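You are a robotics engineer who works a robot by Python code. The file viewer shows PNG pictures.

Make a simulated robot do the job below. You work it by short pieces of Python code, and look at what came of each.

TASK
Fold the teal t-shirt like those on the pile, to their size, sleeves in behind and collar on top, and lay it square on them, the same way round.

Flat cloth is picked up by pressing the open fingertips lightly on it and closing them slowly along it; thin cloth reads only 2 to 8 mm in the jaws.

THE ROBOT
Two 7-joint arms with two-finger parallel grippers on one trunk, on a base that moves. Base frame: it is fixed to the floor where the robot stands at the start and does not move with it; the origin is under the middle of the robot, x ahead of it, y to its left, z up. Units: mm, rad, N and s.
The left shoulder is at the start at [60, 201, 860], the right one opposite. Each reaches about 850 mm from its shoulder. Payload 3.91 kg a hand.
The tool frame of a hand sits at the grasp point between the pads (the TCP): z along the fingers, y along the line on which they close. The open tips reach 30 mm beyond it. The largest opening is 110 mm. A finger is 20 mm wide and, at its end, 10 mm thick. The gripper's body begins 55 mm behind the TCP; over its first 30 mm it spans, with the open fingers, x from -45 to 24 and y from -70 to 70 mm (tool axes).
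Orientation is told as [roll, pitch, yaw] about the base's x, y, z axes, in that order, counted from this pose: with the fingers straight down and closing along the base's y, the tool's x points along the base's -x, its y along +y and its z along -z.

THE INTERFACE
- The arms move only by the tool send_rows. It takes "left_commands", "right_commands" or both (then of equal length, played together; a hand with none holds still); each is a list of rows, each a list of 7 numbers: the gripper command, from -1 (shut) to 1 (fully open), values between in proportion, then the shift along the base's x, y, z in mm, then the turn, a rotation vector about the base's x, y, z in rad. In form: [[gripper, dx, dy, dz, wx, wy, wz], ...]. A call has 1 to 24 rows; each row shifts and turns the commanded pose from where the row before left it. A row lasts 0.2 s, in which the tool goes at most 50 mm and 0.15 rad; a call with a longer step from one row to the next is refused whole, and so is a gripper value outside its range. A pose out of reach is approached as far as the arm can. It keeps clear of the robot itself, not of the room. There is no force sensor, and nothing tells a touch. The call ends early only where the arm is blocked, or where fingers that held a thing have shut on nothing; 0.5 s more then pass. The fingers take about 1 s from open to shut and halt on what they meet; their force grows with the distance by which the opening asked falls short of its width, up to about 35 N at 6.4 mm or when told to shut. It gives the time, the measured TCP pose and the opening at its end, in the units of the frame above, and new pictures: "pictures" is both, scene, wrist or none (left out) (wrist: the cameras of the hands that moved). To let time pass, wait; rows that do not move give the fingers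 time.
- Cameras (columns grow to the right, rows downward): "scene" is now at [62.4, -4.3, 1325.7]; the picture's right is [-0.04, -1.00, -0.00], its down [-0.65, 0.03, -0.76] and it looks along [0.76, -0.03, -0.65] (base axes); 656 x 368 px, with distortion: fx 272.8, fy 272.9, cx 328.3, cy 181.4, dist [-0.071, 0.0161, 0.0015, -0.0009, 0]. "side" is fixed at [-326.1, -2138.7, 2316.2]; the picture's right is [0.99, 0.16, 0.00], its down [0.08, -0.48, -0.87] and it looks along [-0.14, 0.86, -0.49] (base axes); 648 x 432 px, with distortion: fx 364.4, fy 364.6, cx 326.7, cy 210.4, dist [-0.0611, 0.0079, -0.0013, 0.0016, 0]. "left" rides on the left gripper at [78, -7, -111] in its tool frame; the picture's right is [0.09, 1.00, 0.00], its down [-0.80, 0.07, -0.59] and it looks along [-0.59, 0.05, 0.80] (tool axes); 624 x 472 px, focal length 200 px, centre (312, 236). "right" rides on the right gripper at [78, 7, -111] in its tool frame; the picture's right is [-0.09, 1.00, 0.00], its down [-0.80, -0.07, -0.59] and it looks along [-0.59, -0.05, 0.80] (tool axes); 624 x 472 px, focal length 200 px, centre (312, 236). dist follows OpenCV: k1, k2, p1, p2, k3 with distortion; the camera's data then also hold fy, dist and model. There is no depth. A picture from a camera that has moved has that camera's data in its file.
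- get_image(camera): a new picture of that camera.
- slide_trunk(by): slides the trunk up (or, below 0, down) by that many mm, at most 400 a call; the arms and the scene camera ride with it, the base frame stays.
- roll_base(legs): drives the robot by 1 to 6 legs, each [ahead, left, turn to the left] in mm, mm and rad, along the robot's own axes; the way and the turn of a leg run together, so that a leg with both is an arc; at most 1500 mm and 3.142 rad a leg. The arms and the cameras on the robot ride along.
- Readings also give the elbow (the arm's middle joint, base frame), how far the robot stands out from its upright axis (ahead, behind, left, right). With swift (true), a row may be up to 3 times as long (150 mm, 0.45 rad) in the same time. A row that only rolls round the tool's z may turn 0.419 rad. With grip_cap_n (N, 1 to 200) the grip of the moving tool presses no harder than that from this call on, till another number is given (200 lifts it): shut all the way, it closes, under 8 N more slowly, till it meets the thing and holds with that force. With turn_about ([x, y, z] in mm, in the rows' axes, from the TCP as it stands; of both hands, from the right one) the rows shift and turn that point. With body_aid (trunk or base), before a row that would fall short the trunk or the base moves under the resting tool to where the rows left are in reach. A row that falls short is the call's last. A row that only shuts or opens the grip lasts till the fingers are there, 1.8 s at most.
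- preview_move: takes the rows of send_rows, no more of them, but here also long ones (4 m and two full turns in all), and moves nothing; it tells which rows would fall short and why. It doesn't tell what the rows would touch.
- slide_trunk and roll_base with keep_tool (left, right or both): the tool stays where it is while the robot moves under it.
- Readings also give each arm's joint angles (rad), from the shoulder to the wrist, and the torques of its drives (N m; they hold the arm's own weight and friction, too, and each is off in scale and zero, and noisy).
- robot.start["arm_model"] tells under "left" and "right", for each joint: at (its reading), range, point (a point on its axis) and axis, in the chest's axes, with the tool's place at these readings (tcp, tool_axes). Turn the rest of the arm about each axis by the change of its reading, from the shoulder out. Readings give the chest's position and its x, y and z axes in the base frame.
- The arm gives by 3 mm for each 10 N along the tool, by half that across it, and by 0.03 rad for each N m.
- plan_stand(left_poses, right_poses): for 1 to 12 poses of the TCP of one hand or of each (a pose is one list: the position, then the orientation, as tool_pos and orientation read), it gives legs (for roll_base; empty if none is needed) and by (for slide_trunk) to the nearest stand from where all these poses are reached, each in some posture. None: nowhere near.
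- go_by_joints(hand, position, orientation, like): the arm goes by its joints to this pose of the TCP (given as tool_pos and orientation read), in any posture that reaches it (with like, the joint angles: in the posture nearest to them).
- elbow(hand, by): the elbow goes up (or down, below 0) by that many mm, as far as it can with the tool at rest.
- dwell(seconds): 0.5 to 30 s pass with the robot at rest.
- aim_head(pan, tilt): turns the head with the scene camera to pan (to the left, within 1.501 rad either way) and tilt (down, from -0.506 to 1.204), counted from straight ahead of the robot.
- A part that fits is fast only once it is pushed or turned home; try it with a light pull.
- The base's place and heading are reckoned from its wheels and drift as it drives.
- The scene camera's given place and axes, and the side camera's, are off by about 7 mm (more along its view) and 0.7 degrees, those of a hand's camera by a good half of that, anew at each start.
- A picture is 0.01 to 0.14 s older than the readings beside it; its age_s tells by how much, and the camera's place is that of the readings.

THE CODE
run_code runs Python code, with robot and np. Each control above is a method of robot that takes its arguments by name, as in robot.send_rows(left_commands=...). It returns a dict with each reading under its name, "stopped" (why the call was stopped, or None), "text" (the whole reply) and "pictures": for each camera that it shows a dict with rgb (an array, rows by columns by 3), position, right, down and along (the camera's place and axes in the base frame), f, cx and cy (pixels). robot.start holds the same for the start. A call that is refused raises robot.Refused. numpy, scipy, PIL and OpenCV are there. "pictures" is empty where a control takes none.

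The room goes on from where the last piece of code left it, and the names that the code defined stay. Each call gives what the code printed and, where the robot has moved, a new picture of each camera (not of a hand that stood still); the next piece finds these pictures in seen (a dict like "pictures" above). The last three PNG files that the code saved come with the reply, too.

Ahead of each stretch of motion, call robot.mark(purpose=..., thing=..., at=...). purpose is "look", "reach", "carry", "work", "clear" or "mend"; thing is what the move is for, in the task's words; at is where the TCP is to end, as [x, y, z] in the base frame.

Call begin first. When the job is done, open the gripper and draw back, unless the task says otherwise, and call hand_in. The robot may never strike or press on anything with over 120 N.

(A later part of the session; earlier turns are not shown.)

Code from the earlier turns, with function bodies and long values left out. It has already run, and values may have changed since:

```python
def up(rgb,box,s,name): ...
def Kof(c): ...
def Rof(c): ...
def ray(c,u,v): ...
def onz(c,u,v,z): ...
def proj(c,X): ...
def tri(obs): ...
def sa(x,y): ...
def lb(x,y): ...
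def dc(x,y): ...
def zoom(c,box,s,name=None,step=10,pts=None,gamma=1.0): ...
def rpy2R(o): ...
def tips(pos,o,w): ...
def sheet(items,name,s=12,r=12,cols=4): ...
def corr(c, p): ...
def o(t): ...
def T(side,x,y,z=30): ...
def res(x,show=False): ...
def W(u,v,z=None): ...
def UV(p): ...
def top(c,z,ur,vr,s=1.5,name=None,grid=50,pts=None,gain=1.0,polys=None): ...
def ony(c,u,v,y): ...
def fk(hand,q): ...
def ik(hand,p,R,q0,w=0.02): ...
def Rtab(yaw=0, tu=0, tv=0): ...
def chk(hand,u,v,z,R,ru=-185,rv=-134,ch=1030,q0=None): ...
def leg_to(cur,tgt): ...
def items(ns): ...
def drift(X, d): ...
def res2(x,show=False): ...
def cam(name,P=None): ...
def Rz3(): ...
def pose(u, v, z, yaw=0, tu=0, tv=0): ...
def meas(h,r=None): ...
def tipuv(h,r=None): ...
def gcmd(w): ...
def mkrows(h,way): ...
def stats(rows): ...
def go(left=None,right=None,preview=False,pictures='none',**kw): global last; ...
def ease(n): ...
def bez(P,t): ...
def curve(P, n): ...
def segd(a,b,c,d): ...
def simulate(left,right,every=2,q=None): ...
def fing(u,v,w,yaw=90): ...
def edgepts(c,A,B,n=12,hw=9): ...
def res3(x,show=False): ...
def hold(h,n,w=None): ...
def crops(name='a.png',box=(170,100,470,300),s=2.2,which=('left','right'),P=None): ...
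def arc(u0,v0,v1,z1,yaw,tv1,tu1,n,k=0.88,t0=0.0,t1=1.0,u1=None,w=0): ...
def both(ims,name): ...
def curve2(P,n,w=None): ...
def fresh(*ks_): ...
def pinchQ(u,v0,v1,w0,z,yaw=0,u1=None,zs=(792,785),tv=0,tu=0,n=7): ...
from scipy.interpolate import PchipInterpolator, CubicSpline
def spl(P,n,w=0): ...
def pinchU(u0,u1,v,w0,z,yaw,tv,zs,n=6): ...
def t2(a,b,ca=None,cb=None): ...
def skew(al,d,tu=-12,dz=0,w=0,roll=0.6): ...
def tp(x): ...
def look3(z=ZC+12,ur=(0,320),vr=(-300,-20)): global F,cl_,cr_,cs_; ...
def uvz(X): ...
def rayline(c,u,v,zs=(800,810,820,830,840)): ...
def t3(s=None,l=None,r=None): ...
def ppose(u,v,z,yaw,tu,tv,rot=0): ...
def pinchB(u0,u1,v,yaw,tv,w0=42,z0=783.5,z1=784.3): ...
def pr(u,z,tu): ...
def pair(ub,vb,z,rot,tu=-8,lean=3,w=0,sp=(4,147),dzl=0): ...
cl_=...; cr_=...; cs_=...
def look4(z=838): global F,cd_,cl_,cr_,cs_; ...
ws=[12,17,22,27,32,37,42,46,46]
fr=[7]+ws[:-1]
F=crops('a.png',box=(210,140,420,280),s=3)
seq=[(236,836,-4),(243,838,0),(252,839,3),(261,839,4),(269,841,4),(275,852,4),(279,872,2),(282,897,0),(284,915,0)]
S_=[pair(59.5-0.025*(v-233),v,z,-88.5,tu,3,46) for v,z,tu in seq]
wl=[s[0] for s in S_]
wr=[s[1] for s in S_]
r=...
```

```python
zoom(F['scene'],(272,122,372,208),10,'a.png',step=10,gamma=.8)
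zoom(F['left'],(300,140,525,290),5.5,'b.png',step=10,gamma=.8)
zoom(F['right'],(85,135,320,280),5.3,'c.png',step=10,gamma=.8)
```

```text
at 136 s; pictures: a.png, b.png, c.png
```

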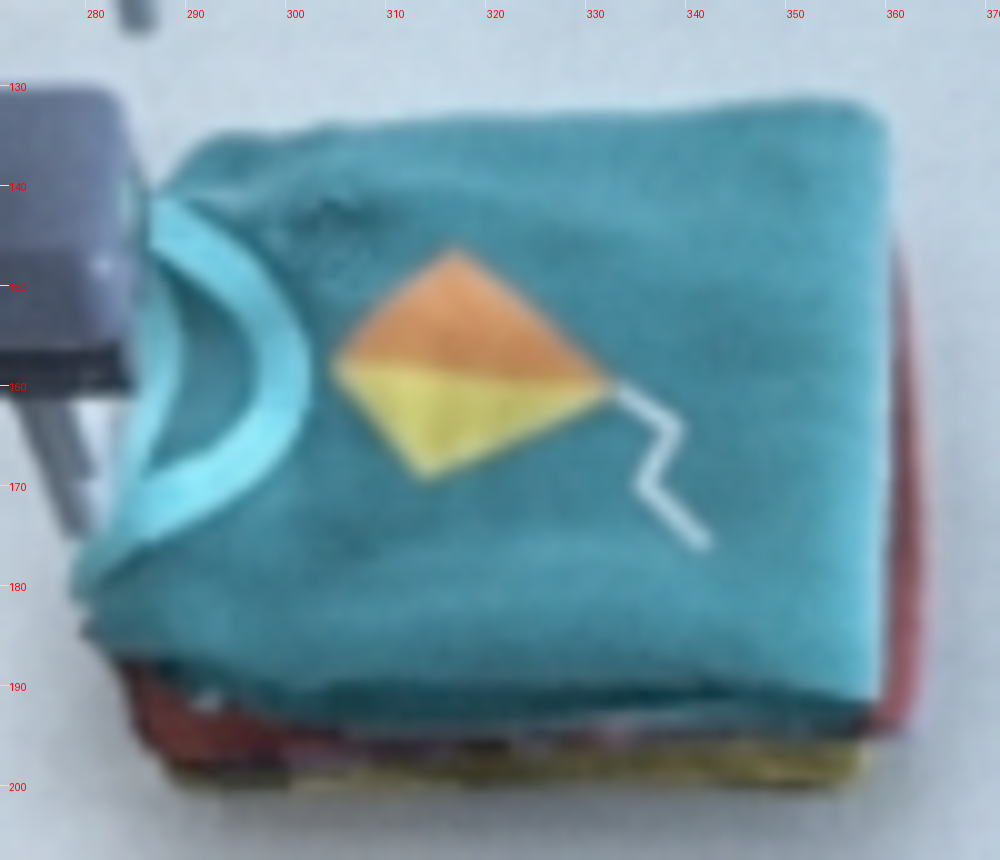

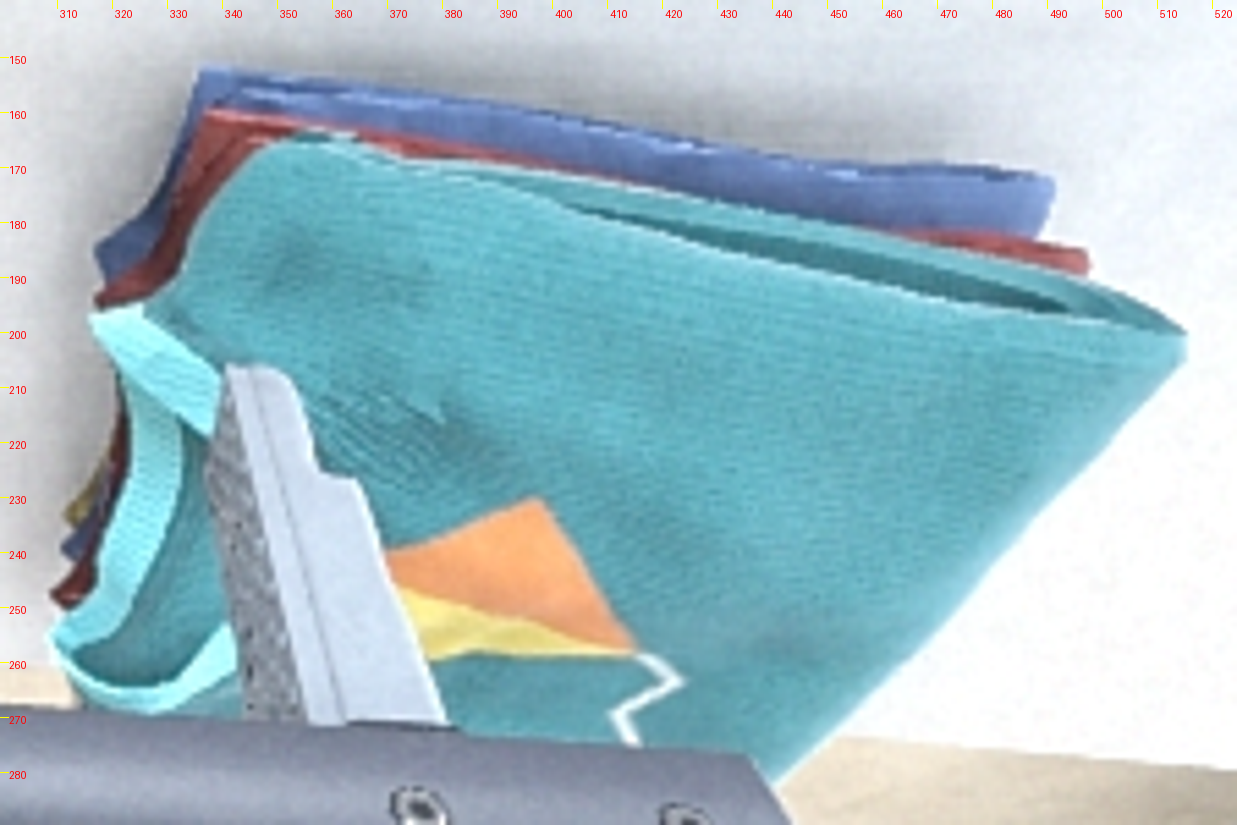

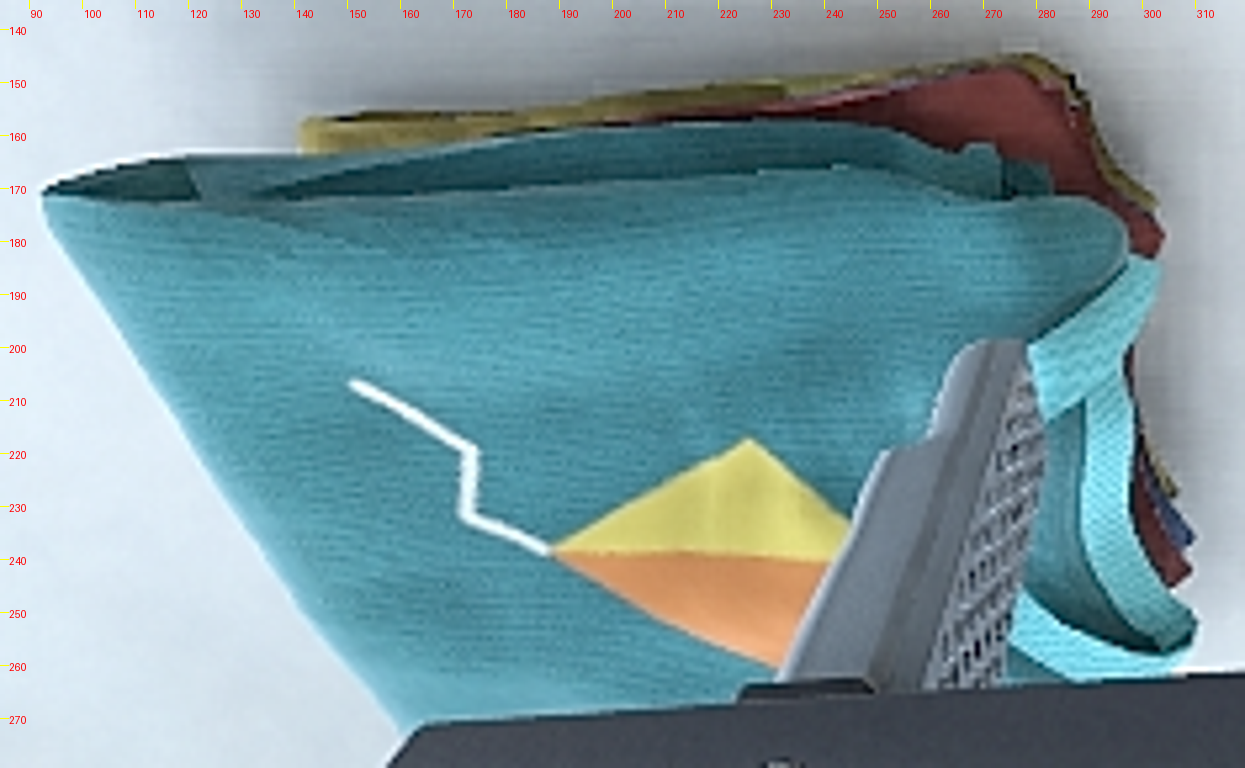

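```python
for n,a in dict(kite_tip=((332.5,160.5),(415,258.3),(188.5,238.3)),kite_far=((317,146),(397.5,230),None),kite_near=((314,169.5),None,(226,217)),tail_end=((342.5,176),None,(150,206.5)),bend1=((339.5,164),(423.5,263.3),(172.5,231.5)),bend2=((335.3,170),(411,269),(173.5,219.5)),
  fold_near=((359.3,191.5),None,(92.5,171)),fold_far=((360,134),(515.3,201),None),neck_far=(None,(316,197),(310,252)),neck_near=((278.5,179.5),(308.3,255.5),(303.5,184)),
  red_neck_far=(None,(316.7,194),(309.5,242.5)),red_neck_near=((279.3,184),(308.7,247.7),(304.5,179))).items(): print(n,t3(*a))
print('far edge',[uvz(onz(cl_,u,v,840)) for u,v in[(352,164),(420,174),(480,186)]]); print('near edge',[uvz(onz(cr_,u,v,838)) for u,v in[(120,163.5),(200,158),(250,158.5),(282,166)]])
top(cs_,850,(0,260),(10,310),3,'a.png',gain=1.15,grid=20,polys=[[(46,57),(37,245),(72,272),(174,273),(216,250),(218,57)]])
zoom(F['side'],(488,232,540,275),18,'b.png',step=0,gamma=.75)
```

```text
kite_tip (array([120.3, 135.3, 866.7]), [(0.4, -0.2), (-0.9, 0.0), (-0.0, 0.0)])
kite_far (array([164.5, 177.4, 867.3]), [(0.1, -0.1), (-0.3, 0.0)])
kite_near (array([100.4, 183.5, 854. ]), [(-0.0, -0.2), (-0.1, -0.4)])
tail_end (array([ 76.9, 110.7, 862.7]), [(0.0, -0.1), (-0.0, -0.2)])
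bend1 (array([111.1, 118. , 864.5]), [(0.1, -0.1), (-1.1, -0.4), (-1.0, 0.4)])
bend2 (array([ 94.8, 127.9, 862.9]), [(0.4, -0.3), (-0.8, 0.0), (0.0, -0.3)])
fold_near (array([ 38.3,  69.5, 855.1]), [(0.0, -0.0), (-0.0, -0.1)])
fold_far (array([214.1,  60.7, 859. ]), [(0.4, -0.5), (-2.3, 0.3)])
neck_far (array([180. , 277.5, 837.3]), [(0.1, 0.0), (0.1, -0.0)])
neck_near (array([ 76.2, 276. , 836.1]), [(-0.2, 1.0), (-0.2, 0.0), (-0.5, 2.4)])
red_neck_far (array([175.6, 276.3, 821. ]), [(-0.3, -0.0), (-0.3, 0.0)])
red_neck_near (array([ 75.6, 276.5, 817.5]), [(0.1, 0.0), (-0.6, -0.1), (-0.7, 0.2)])
far edge [array([226.1, 244.4, 840. ]), array([224.6, 166.3, 840. ]), array([219.5,  90.9, 840. ])]
near edge [array([ 37.8,  85.1, 838. ]), array([ 37.3, 171.8, 838. ]), array([ 40.9, 223.7, 838. ]), array([ 50.7, 255.8, 838. ])]
at 136 s; pictures: a.png, b.png
```

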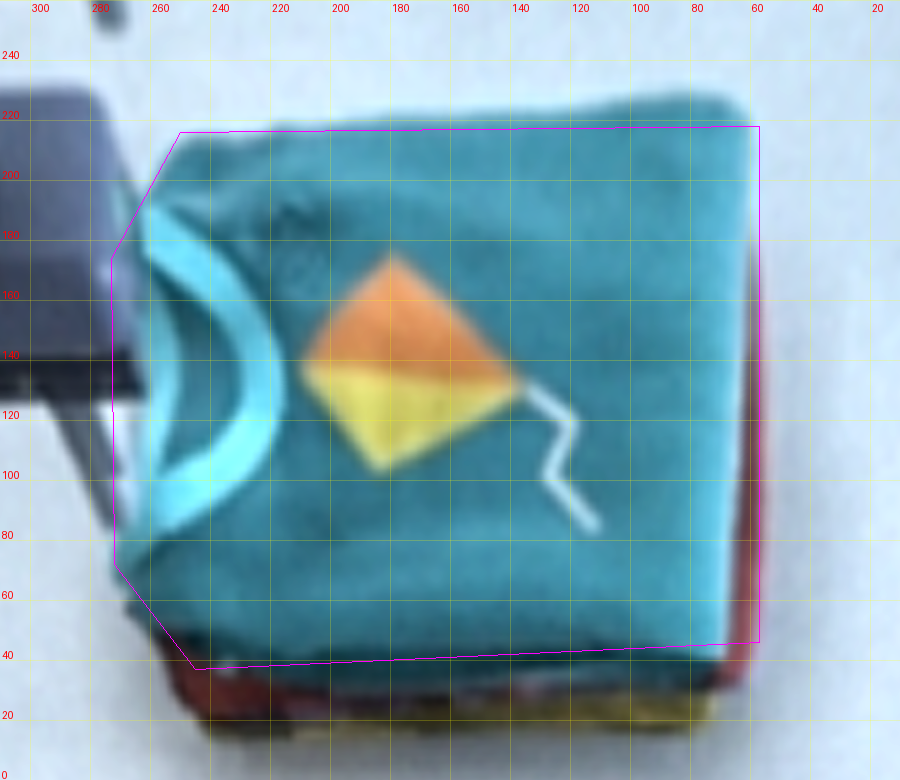

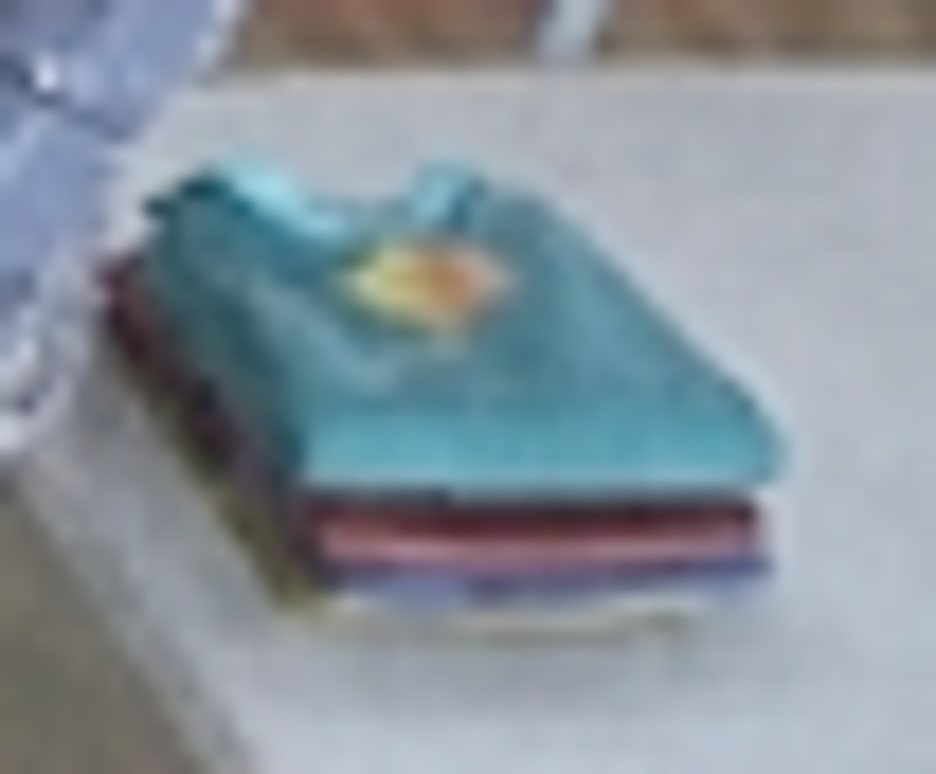

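```python
def two(v,z,w,uR,sp,lean,tu=0): return pair(uR,v,z,-88.5,tu,lean,w,sp=(2,sp))
P=np.array([(284,915,46,58.3,147,3),(230,912,26,66,128,7),(160,902,8,78,100,11),(134,878,6,82,92,12),(132,846,6,82,92,12)],float)
cs=PchipInterpolator(np.linspace(0,1,len(P)),P)
S_=[two(*b) for b in cs(ease(11))]
S_+=[two(132,845,w,82,92,12) for w in(6,18,30,42,54,66,78,90,102,110,110)]
S2=[two(132,z,110,82-d,92+2*d,12) for z,d in((853,0),(870,0),(893,3),(915,10),(930,18))]
wl=[s[0] for s in S_]; wr=[s[1] for s in S_]
simulate(wl,wr,every=4)
r=go(wl,wr,preview=True)
if 'every row is in reach' in r['text']:
    robot.mark(purpose='work',thing='teal t-shirt on the pile, smooth it flat',at=[float(x) for x in wr[-1][0][0]])
    r=go(wl,wr)
    if not r['stopped']:
        robot.mark(purpose='clear',thing='teal t-shirt on the pile',at=[float(x) for x in S2[-1][1][0][0]])
        r=go([s[0] for s in S2],[s[1] for s in S2])
    look4(845)
    both([zoom(F['left'],(190,120,440,290),2.6,step=10,gamma=.8),zoom(F['right'],(190,120,440,290),2.6,step=10,gamma=.8)],'c.png')
```

```text
0 d 122 [np.float64(0.0), np.float64(0.0)] [ 0.3  0.8  0.8  1.5 -0.9  1.4 -2.4] [-0.7  0.9  0.2  1.5 -0.5  1.1  1.2]
4 d 115 [np.float64(0.0), np.float64(0.0)] [ 0.1  1.   0.8  1.4 -0.8  1.5 -2.2] [-0.6  0.6  0.2  1.9 -0.6  0.8  1.2]
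8 d 104 [np.float64(0.0), np.float64(0.0)] [ 0.   1.1  0.8  1.3 -0.9  1.4 -2.2] [-0.6  0.7  0.1  2.  -0.8  0.7  1.3]
12 d 104 [np.float64(0.0), np.float64(0.0)] [ 0.   1.1  0.7  1.3 -0.9  1.4 -2.2] [-0.6  0.7  0.   2.  -0.8  0.6  1.3]
16 d 104 [np.float64(0.0), np.float64(0.0)] [ 0.   1.1  0.7  1.3 -0.9  1.4 -2.2] [-0.6  0.7  0.   2.  -0.8  0.6  1.3]
20 d 104 [np.float64(0.0), np.float64(0.0)] [ 0.   1.1  0.7  1.3 -0.9  1.4 -2.2] [-0.6  0.7  0.   2.  -0.8  0.6  1.3]
21 d 104 [np.float64(0.0), np.float64(0.0)] [ 0.   1.1  0.7  1.3 -0.9  1.4 -2.2] [-0.6  0.7  0.   2.  -0.8  0.6  1.3]
{'left_commands': (22, np.float64(35.5), np.float64(0.034)), 'right_commands': (22, np.float64(34.9), np.float64(0.034))}
every row is in reach
{'left_commands': (22, np.float64(35.5), np.float64(0.034)), 'right_commands': (22, np.float64(34.9), np.float64(0.034))}
left tip [173.6 133.  845.7] err [-0.6  0.5  0.7] [-0.002 -0.001  0.002] w 109.8 tq [-6.23, -13.66, 4.2, -2.67, 0.33, 0.12, 0.02]
right tip [ 81.5 132.6 845.2] err [-0.6  0.5  0.3] [-0.     0.001  0.001] w 109.5 tq [-3.33, -11.64, 1.57, -3.19, -0.11, 0.06, 0.0]
{'left_commands': (5, np.float64(23.2), np.float64(0.0)), 'right_commands': (5, np.float64(23.2), np.float64(0.0))}
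left tip [192.  134.9 930.8] err [-0.3  1.6  0.8] [-0.002 -0.001  0.002] w 110.2 tq [-5.83, -14.07, 3.94, -3.38, 0.4, 0.25, 0.02]
right tip [ 63.4 133.2 930. ] err [-0.7  1.   0.1] [-0.     0.001  0.001] w 109.5 tq [-2.79, -9.52, 1.51, -4.69, -0.14, -0.02, 0.0]
at 154 s; pictures: scene, right, left, side, a.png, b.png, c.png
```

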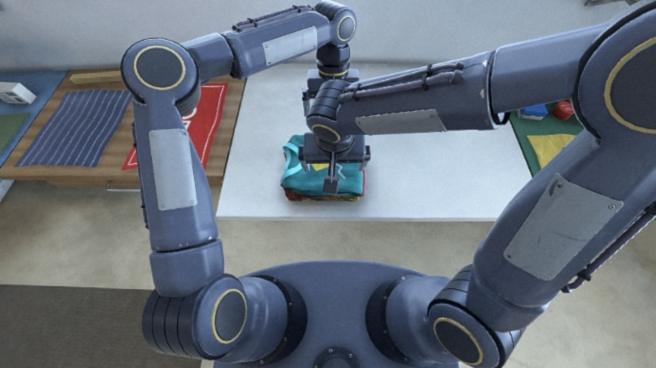

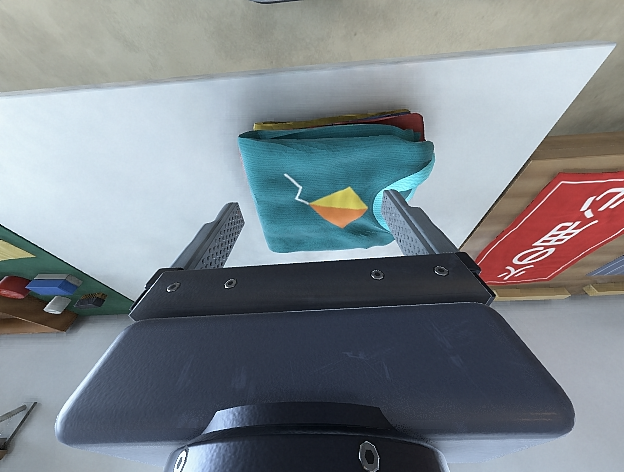

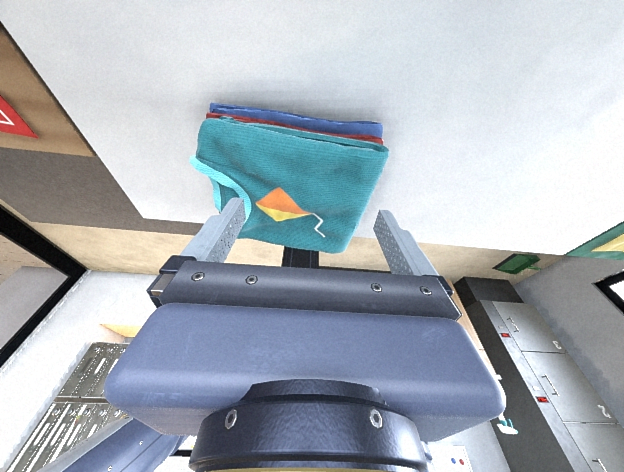

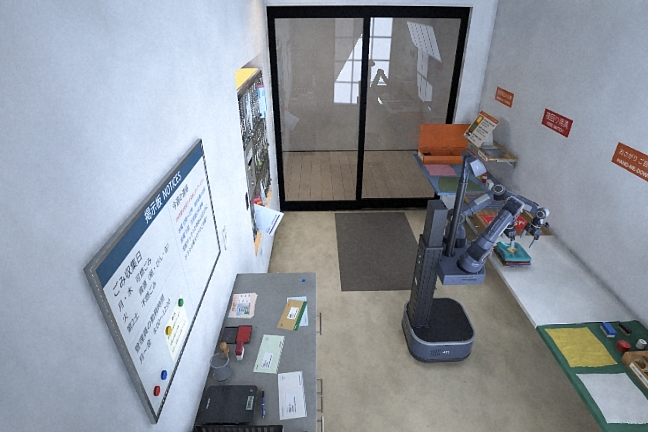

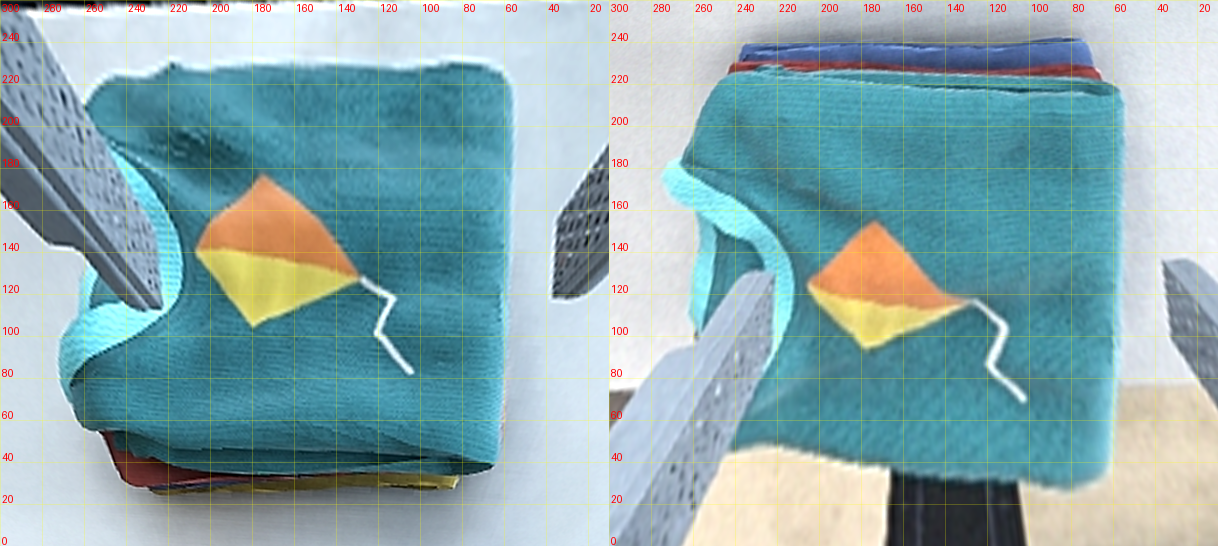

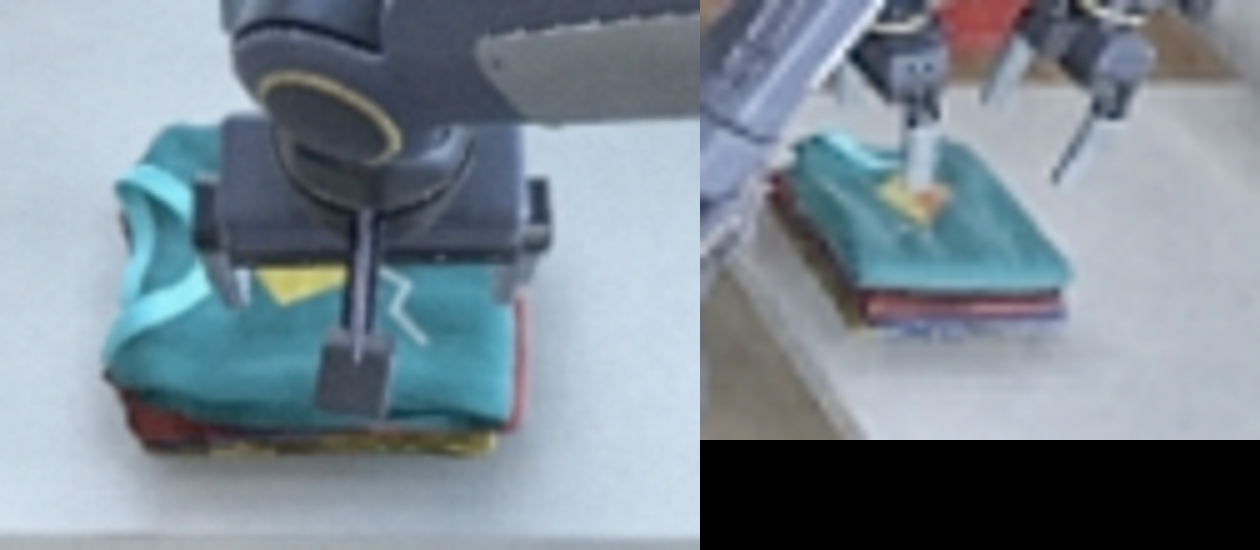

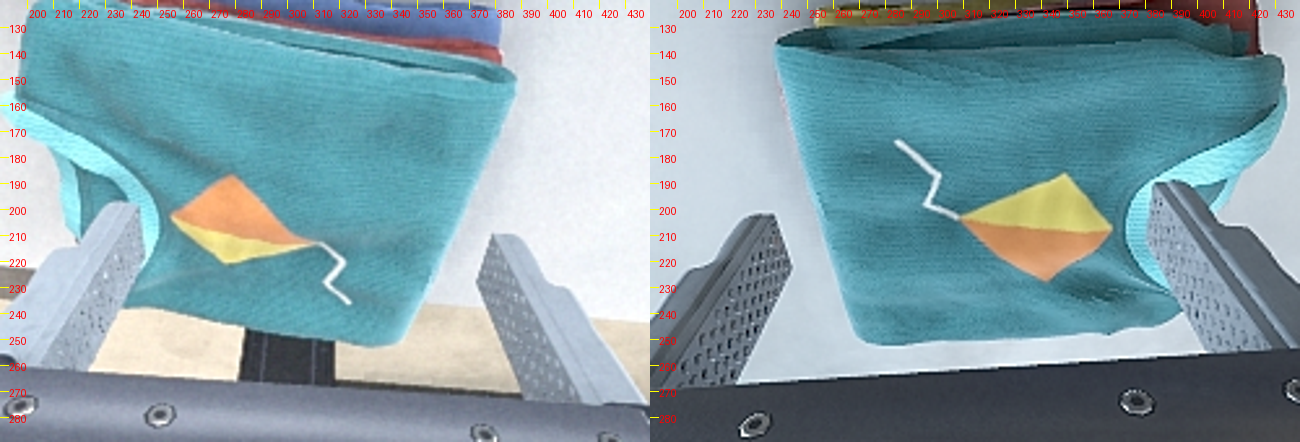

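```python
def Lp(x,y): return (190+x/2.6-.5,120+y/2.6-.5)
def Rp(x,y): return (190+(x-650)/2.6-.5,120+y/2.6-.5)
for n,l,r_ in[('kite top',(171,216),(1113,229)),('kite far',(232,175),(1047,282)),('kite near',(229,264),(1064,173)),('kite tip',(317,243),(960,218)),('bend1',(344,262),(926,204)),('bend2',(326,283),(939,176)),('tail end',(351,304),(895,141)),('fold far',(516,78),(858,340)),('fold near',(400,343),(775,46))]:
    print(n,t3(None,Lp(*l),Rp(*r_)))
wl=curve2([[192,133,930,-178.5,12,0,110],[200,150,1000,-170,8,0,110],[190,290,1050,-135,0,0,110],[150,350,1060,-120,0,0,110]],12)
wr=curve2([[64,132,930,1.5,-12,0,110],[55,120,1000,1.5,-8,0,110],[70,-40,1050,0,0,0,110],[100,-110,1060,0,0,0,110]],12)
print(stats(mkrows('left',wl)),stats(mkrows('right',wr)),mkrows('left',wl)[0],mkrows('right',wr)[0])
r=go(wl,wr,preview=True)
if 'every row is in reach' in r['text']:
    robot.mark(purpose='clear',thing='teal t-shirt on the pile',at=[float(x) for x in wr[-1][0][0]])
    r=go(wl,wr)
    F=fresh('left','right','scene','side'); cs_,cl_,cr_,cd_=cam('scene',F),cam('left',F),cam('right',F),cam('side',F)
    both([zoom(F['scene'],(270,120,375,210),7,step=0,gamma=.8),zoom(F['side'],(488,232,540,275),12,step=0,gamma=.75)],'a.png')
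```

```text
kite top (array([132.5, 203.8, 853.8]), [(-0.6, 0.1), (-0.6, -0.1)])
kite far (array([164. , 172.6, 857.8]), [(-0.5, -0.0), (-0.4, -0.0)])
kite near (array([ 99.9, 176.5, 851.2]), [(-1.1, 0.0), (-1.3, -0.0)])
kite tip (array([122.4, 128.9, 851.3]), [(-0.3, -0.0), (-0.3, 0.0)])
bend1 (array([111.9, 113.3, 852.6]), [(-0.5, -0.1), (-0.6, 0.1)])
bend2 (array([ 95.7, 121. , 854.2]), [(-0.5, -0.1), (-0.6, 0.1)])
tail end (array([ 78.1, 103.9, 852.5]), [(-0.5, -0.1), (-0.8, 0.1)])
fold far (array([218.6,  58.2, 847.6]), [(0.5, 0.1), (0.3, -0.1)])
fold near (array([ 38.6,  64.4, 847.5]), [(-0.5, -0.2), (-0.9, 0.2)])
(12, np.float64(31.6), np.float64(0.13)) (12, np.float64(34.9), np.float64(0.028)) [1.0, 0.135927387793231, 3.1513844254194936, 10.722766258689035, 0.012789963755072738, -0.008829108608372736, 0.02540337911319999] [1.0, -0.2963642470025434, -2.9519580720897025, 10.722766258689035, -0.007508743543688385, 0.009962195356533575, -0.0007382651116760193]
{'left_commands': (12, np.float64(31.6), np.float64(0.13)), 'right_commands': (12, np.float64(34.9), np.float64(0.028))}
every row is in reach
{'left_commands': (12, np.float64(31.6), np.float64(0.13)), 'right_commands': (12, np.float64(34.9), np.float64(0.028))}
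left tip [ 149.9  351.6 1059.8] err [-0.4  1.6 -0.2] [-0.003  0.001 -0.002] w 110.2 tq [-4.78, -9.39, 2.73, -5.61, 0.01, 0.09, 0.01]
right tip [  99.8 -109.3 1059.9] err [-0.4  0.6 -0.1] [0.    0.    0.003] w 109.5 tq [-2.81, -7.81, 2.08, -5.91, -0.09, 0.16, 0.03]
at 157 s; pictures: scene, right, left, side, a.png
```

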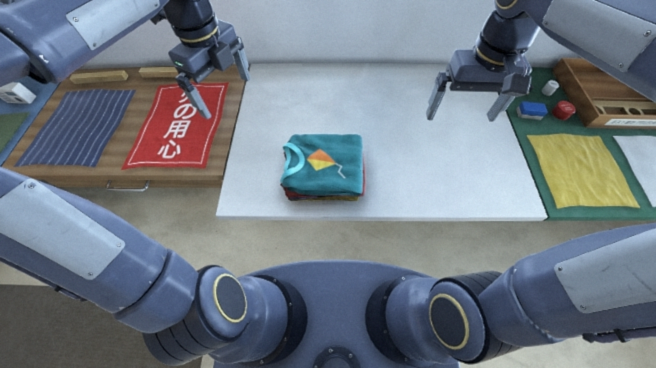

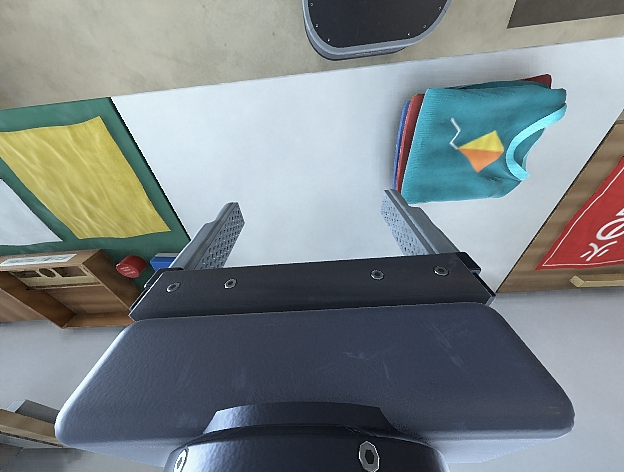

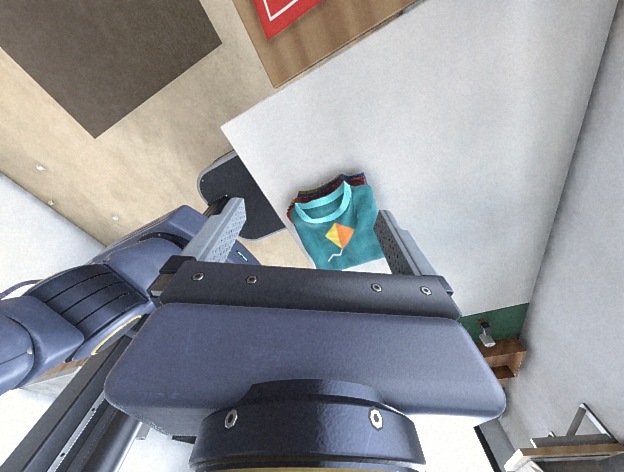

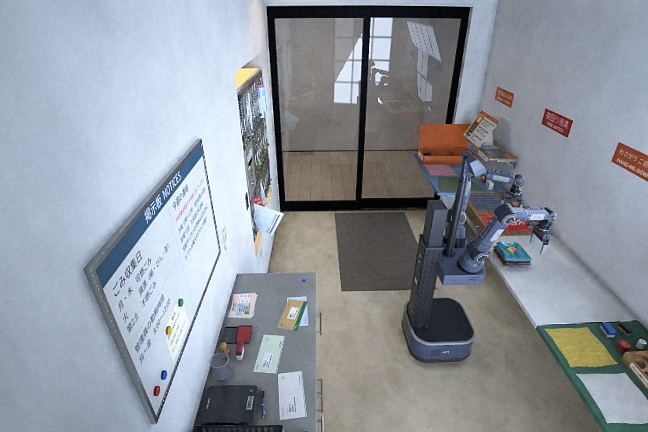

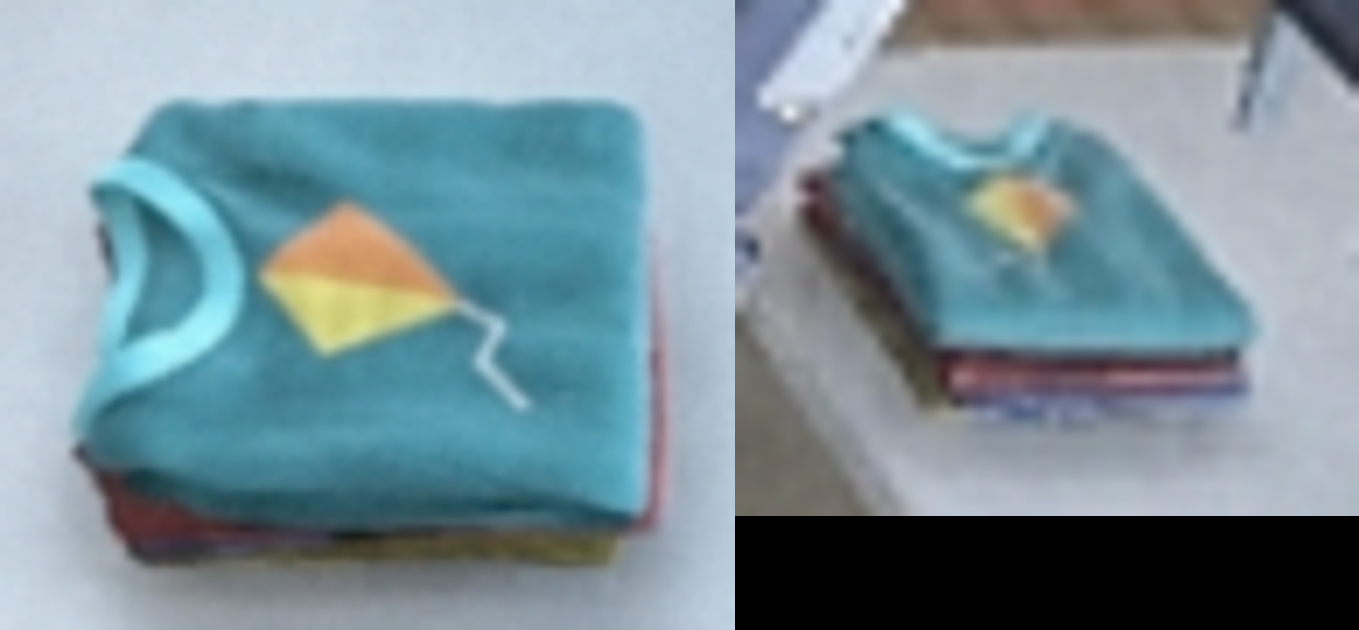

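Request:
hand_in()

```text
Handed in.
```

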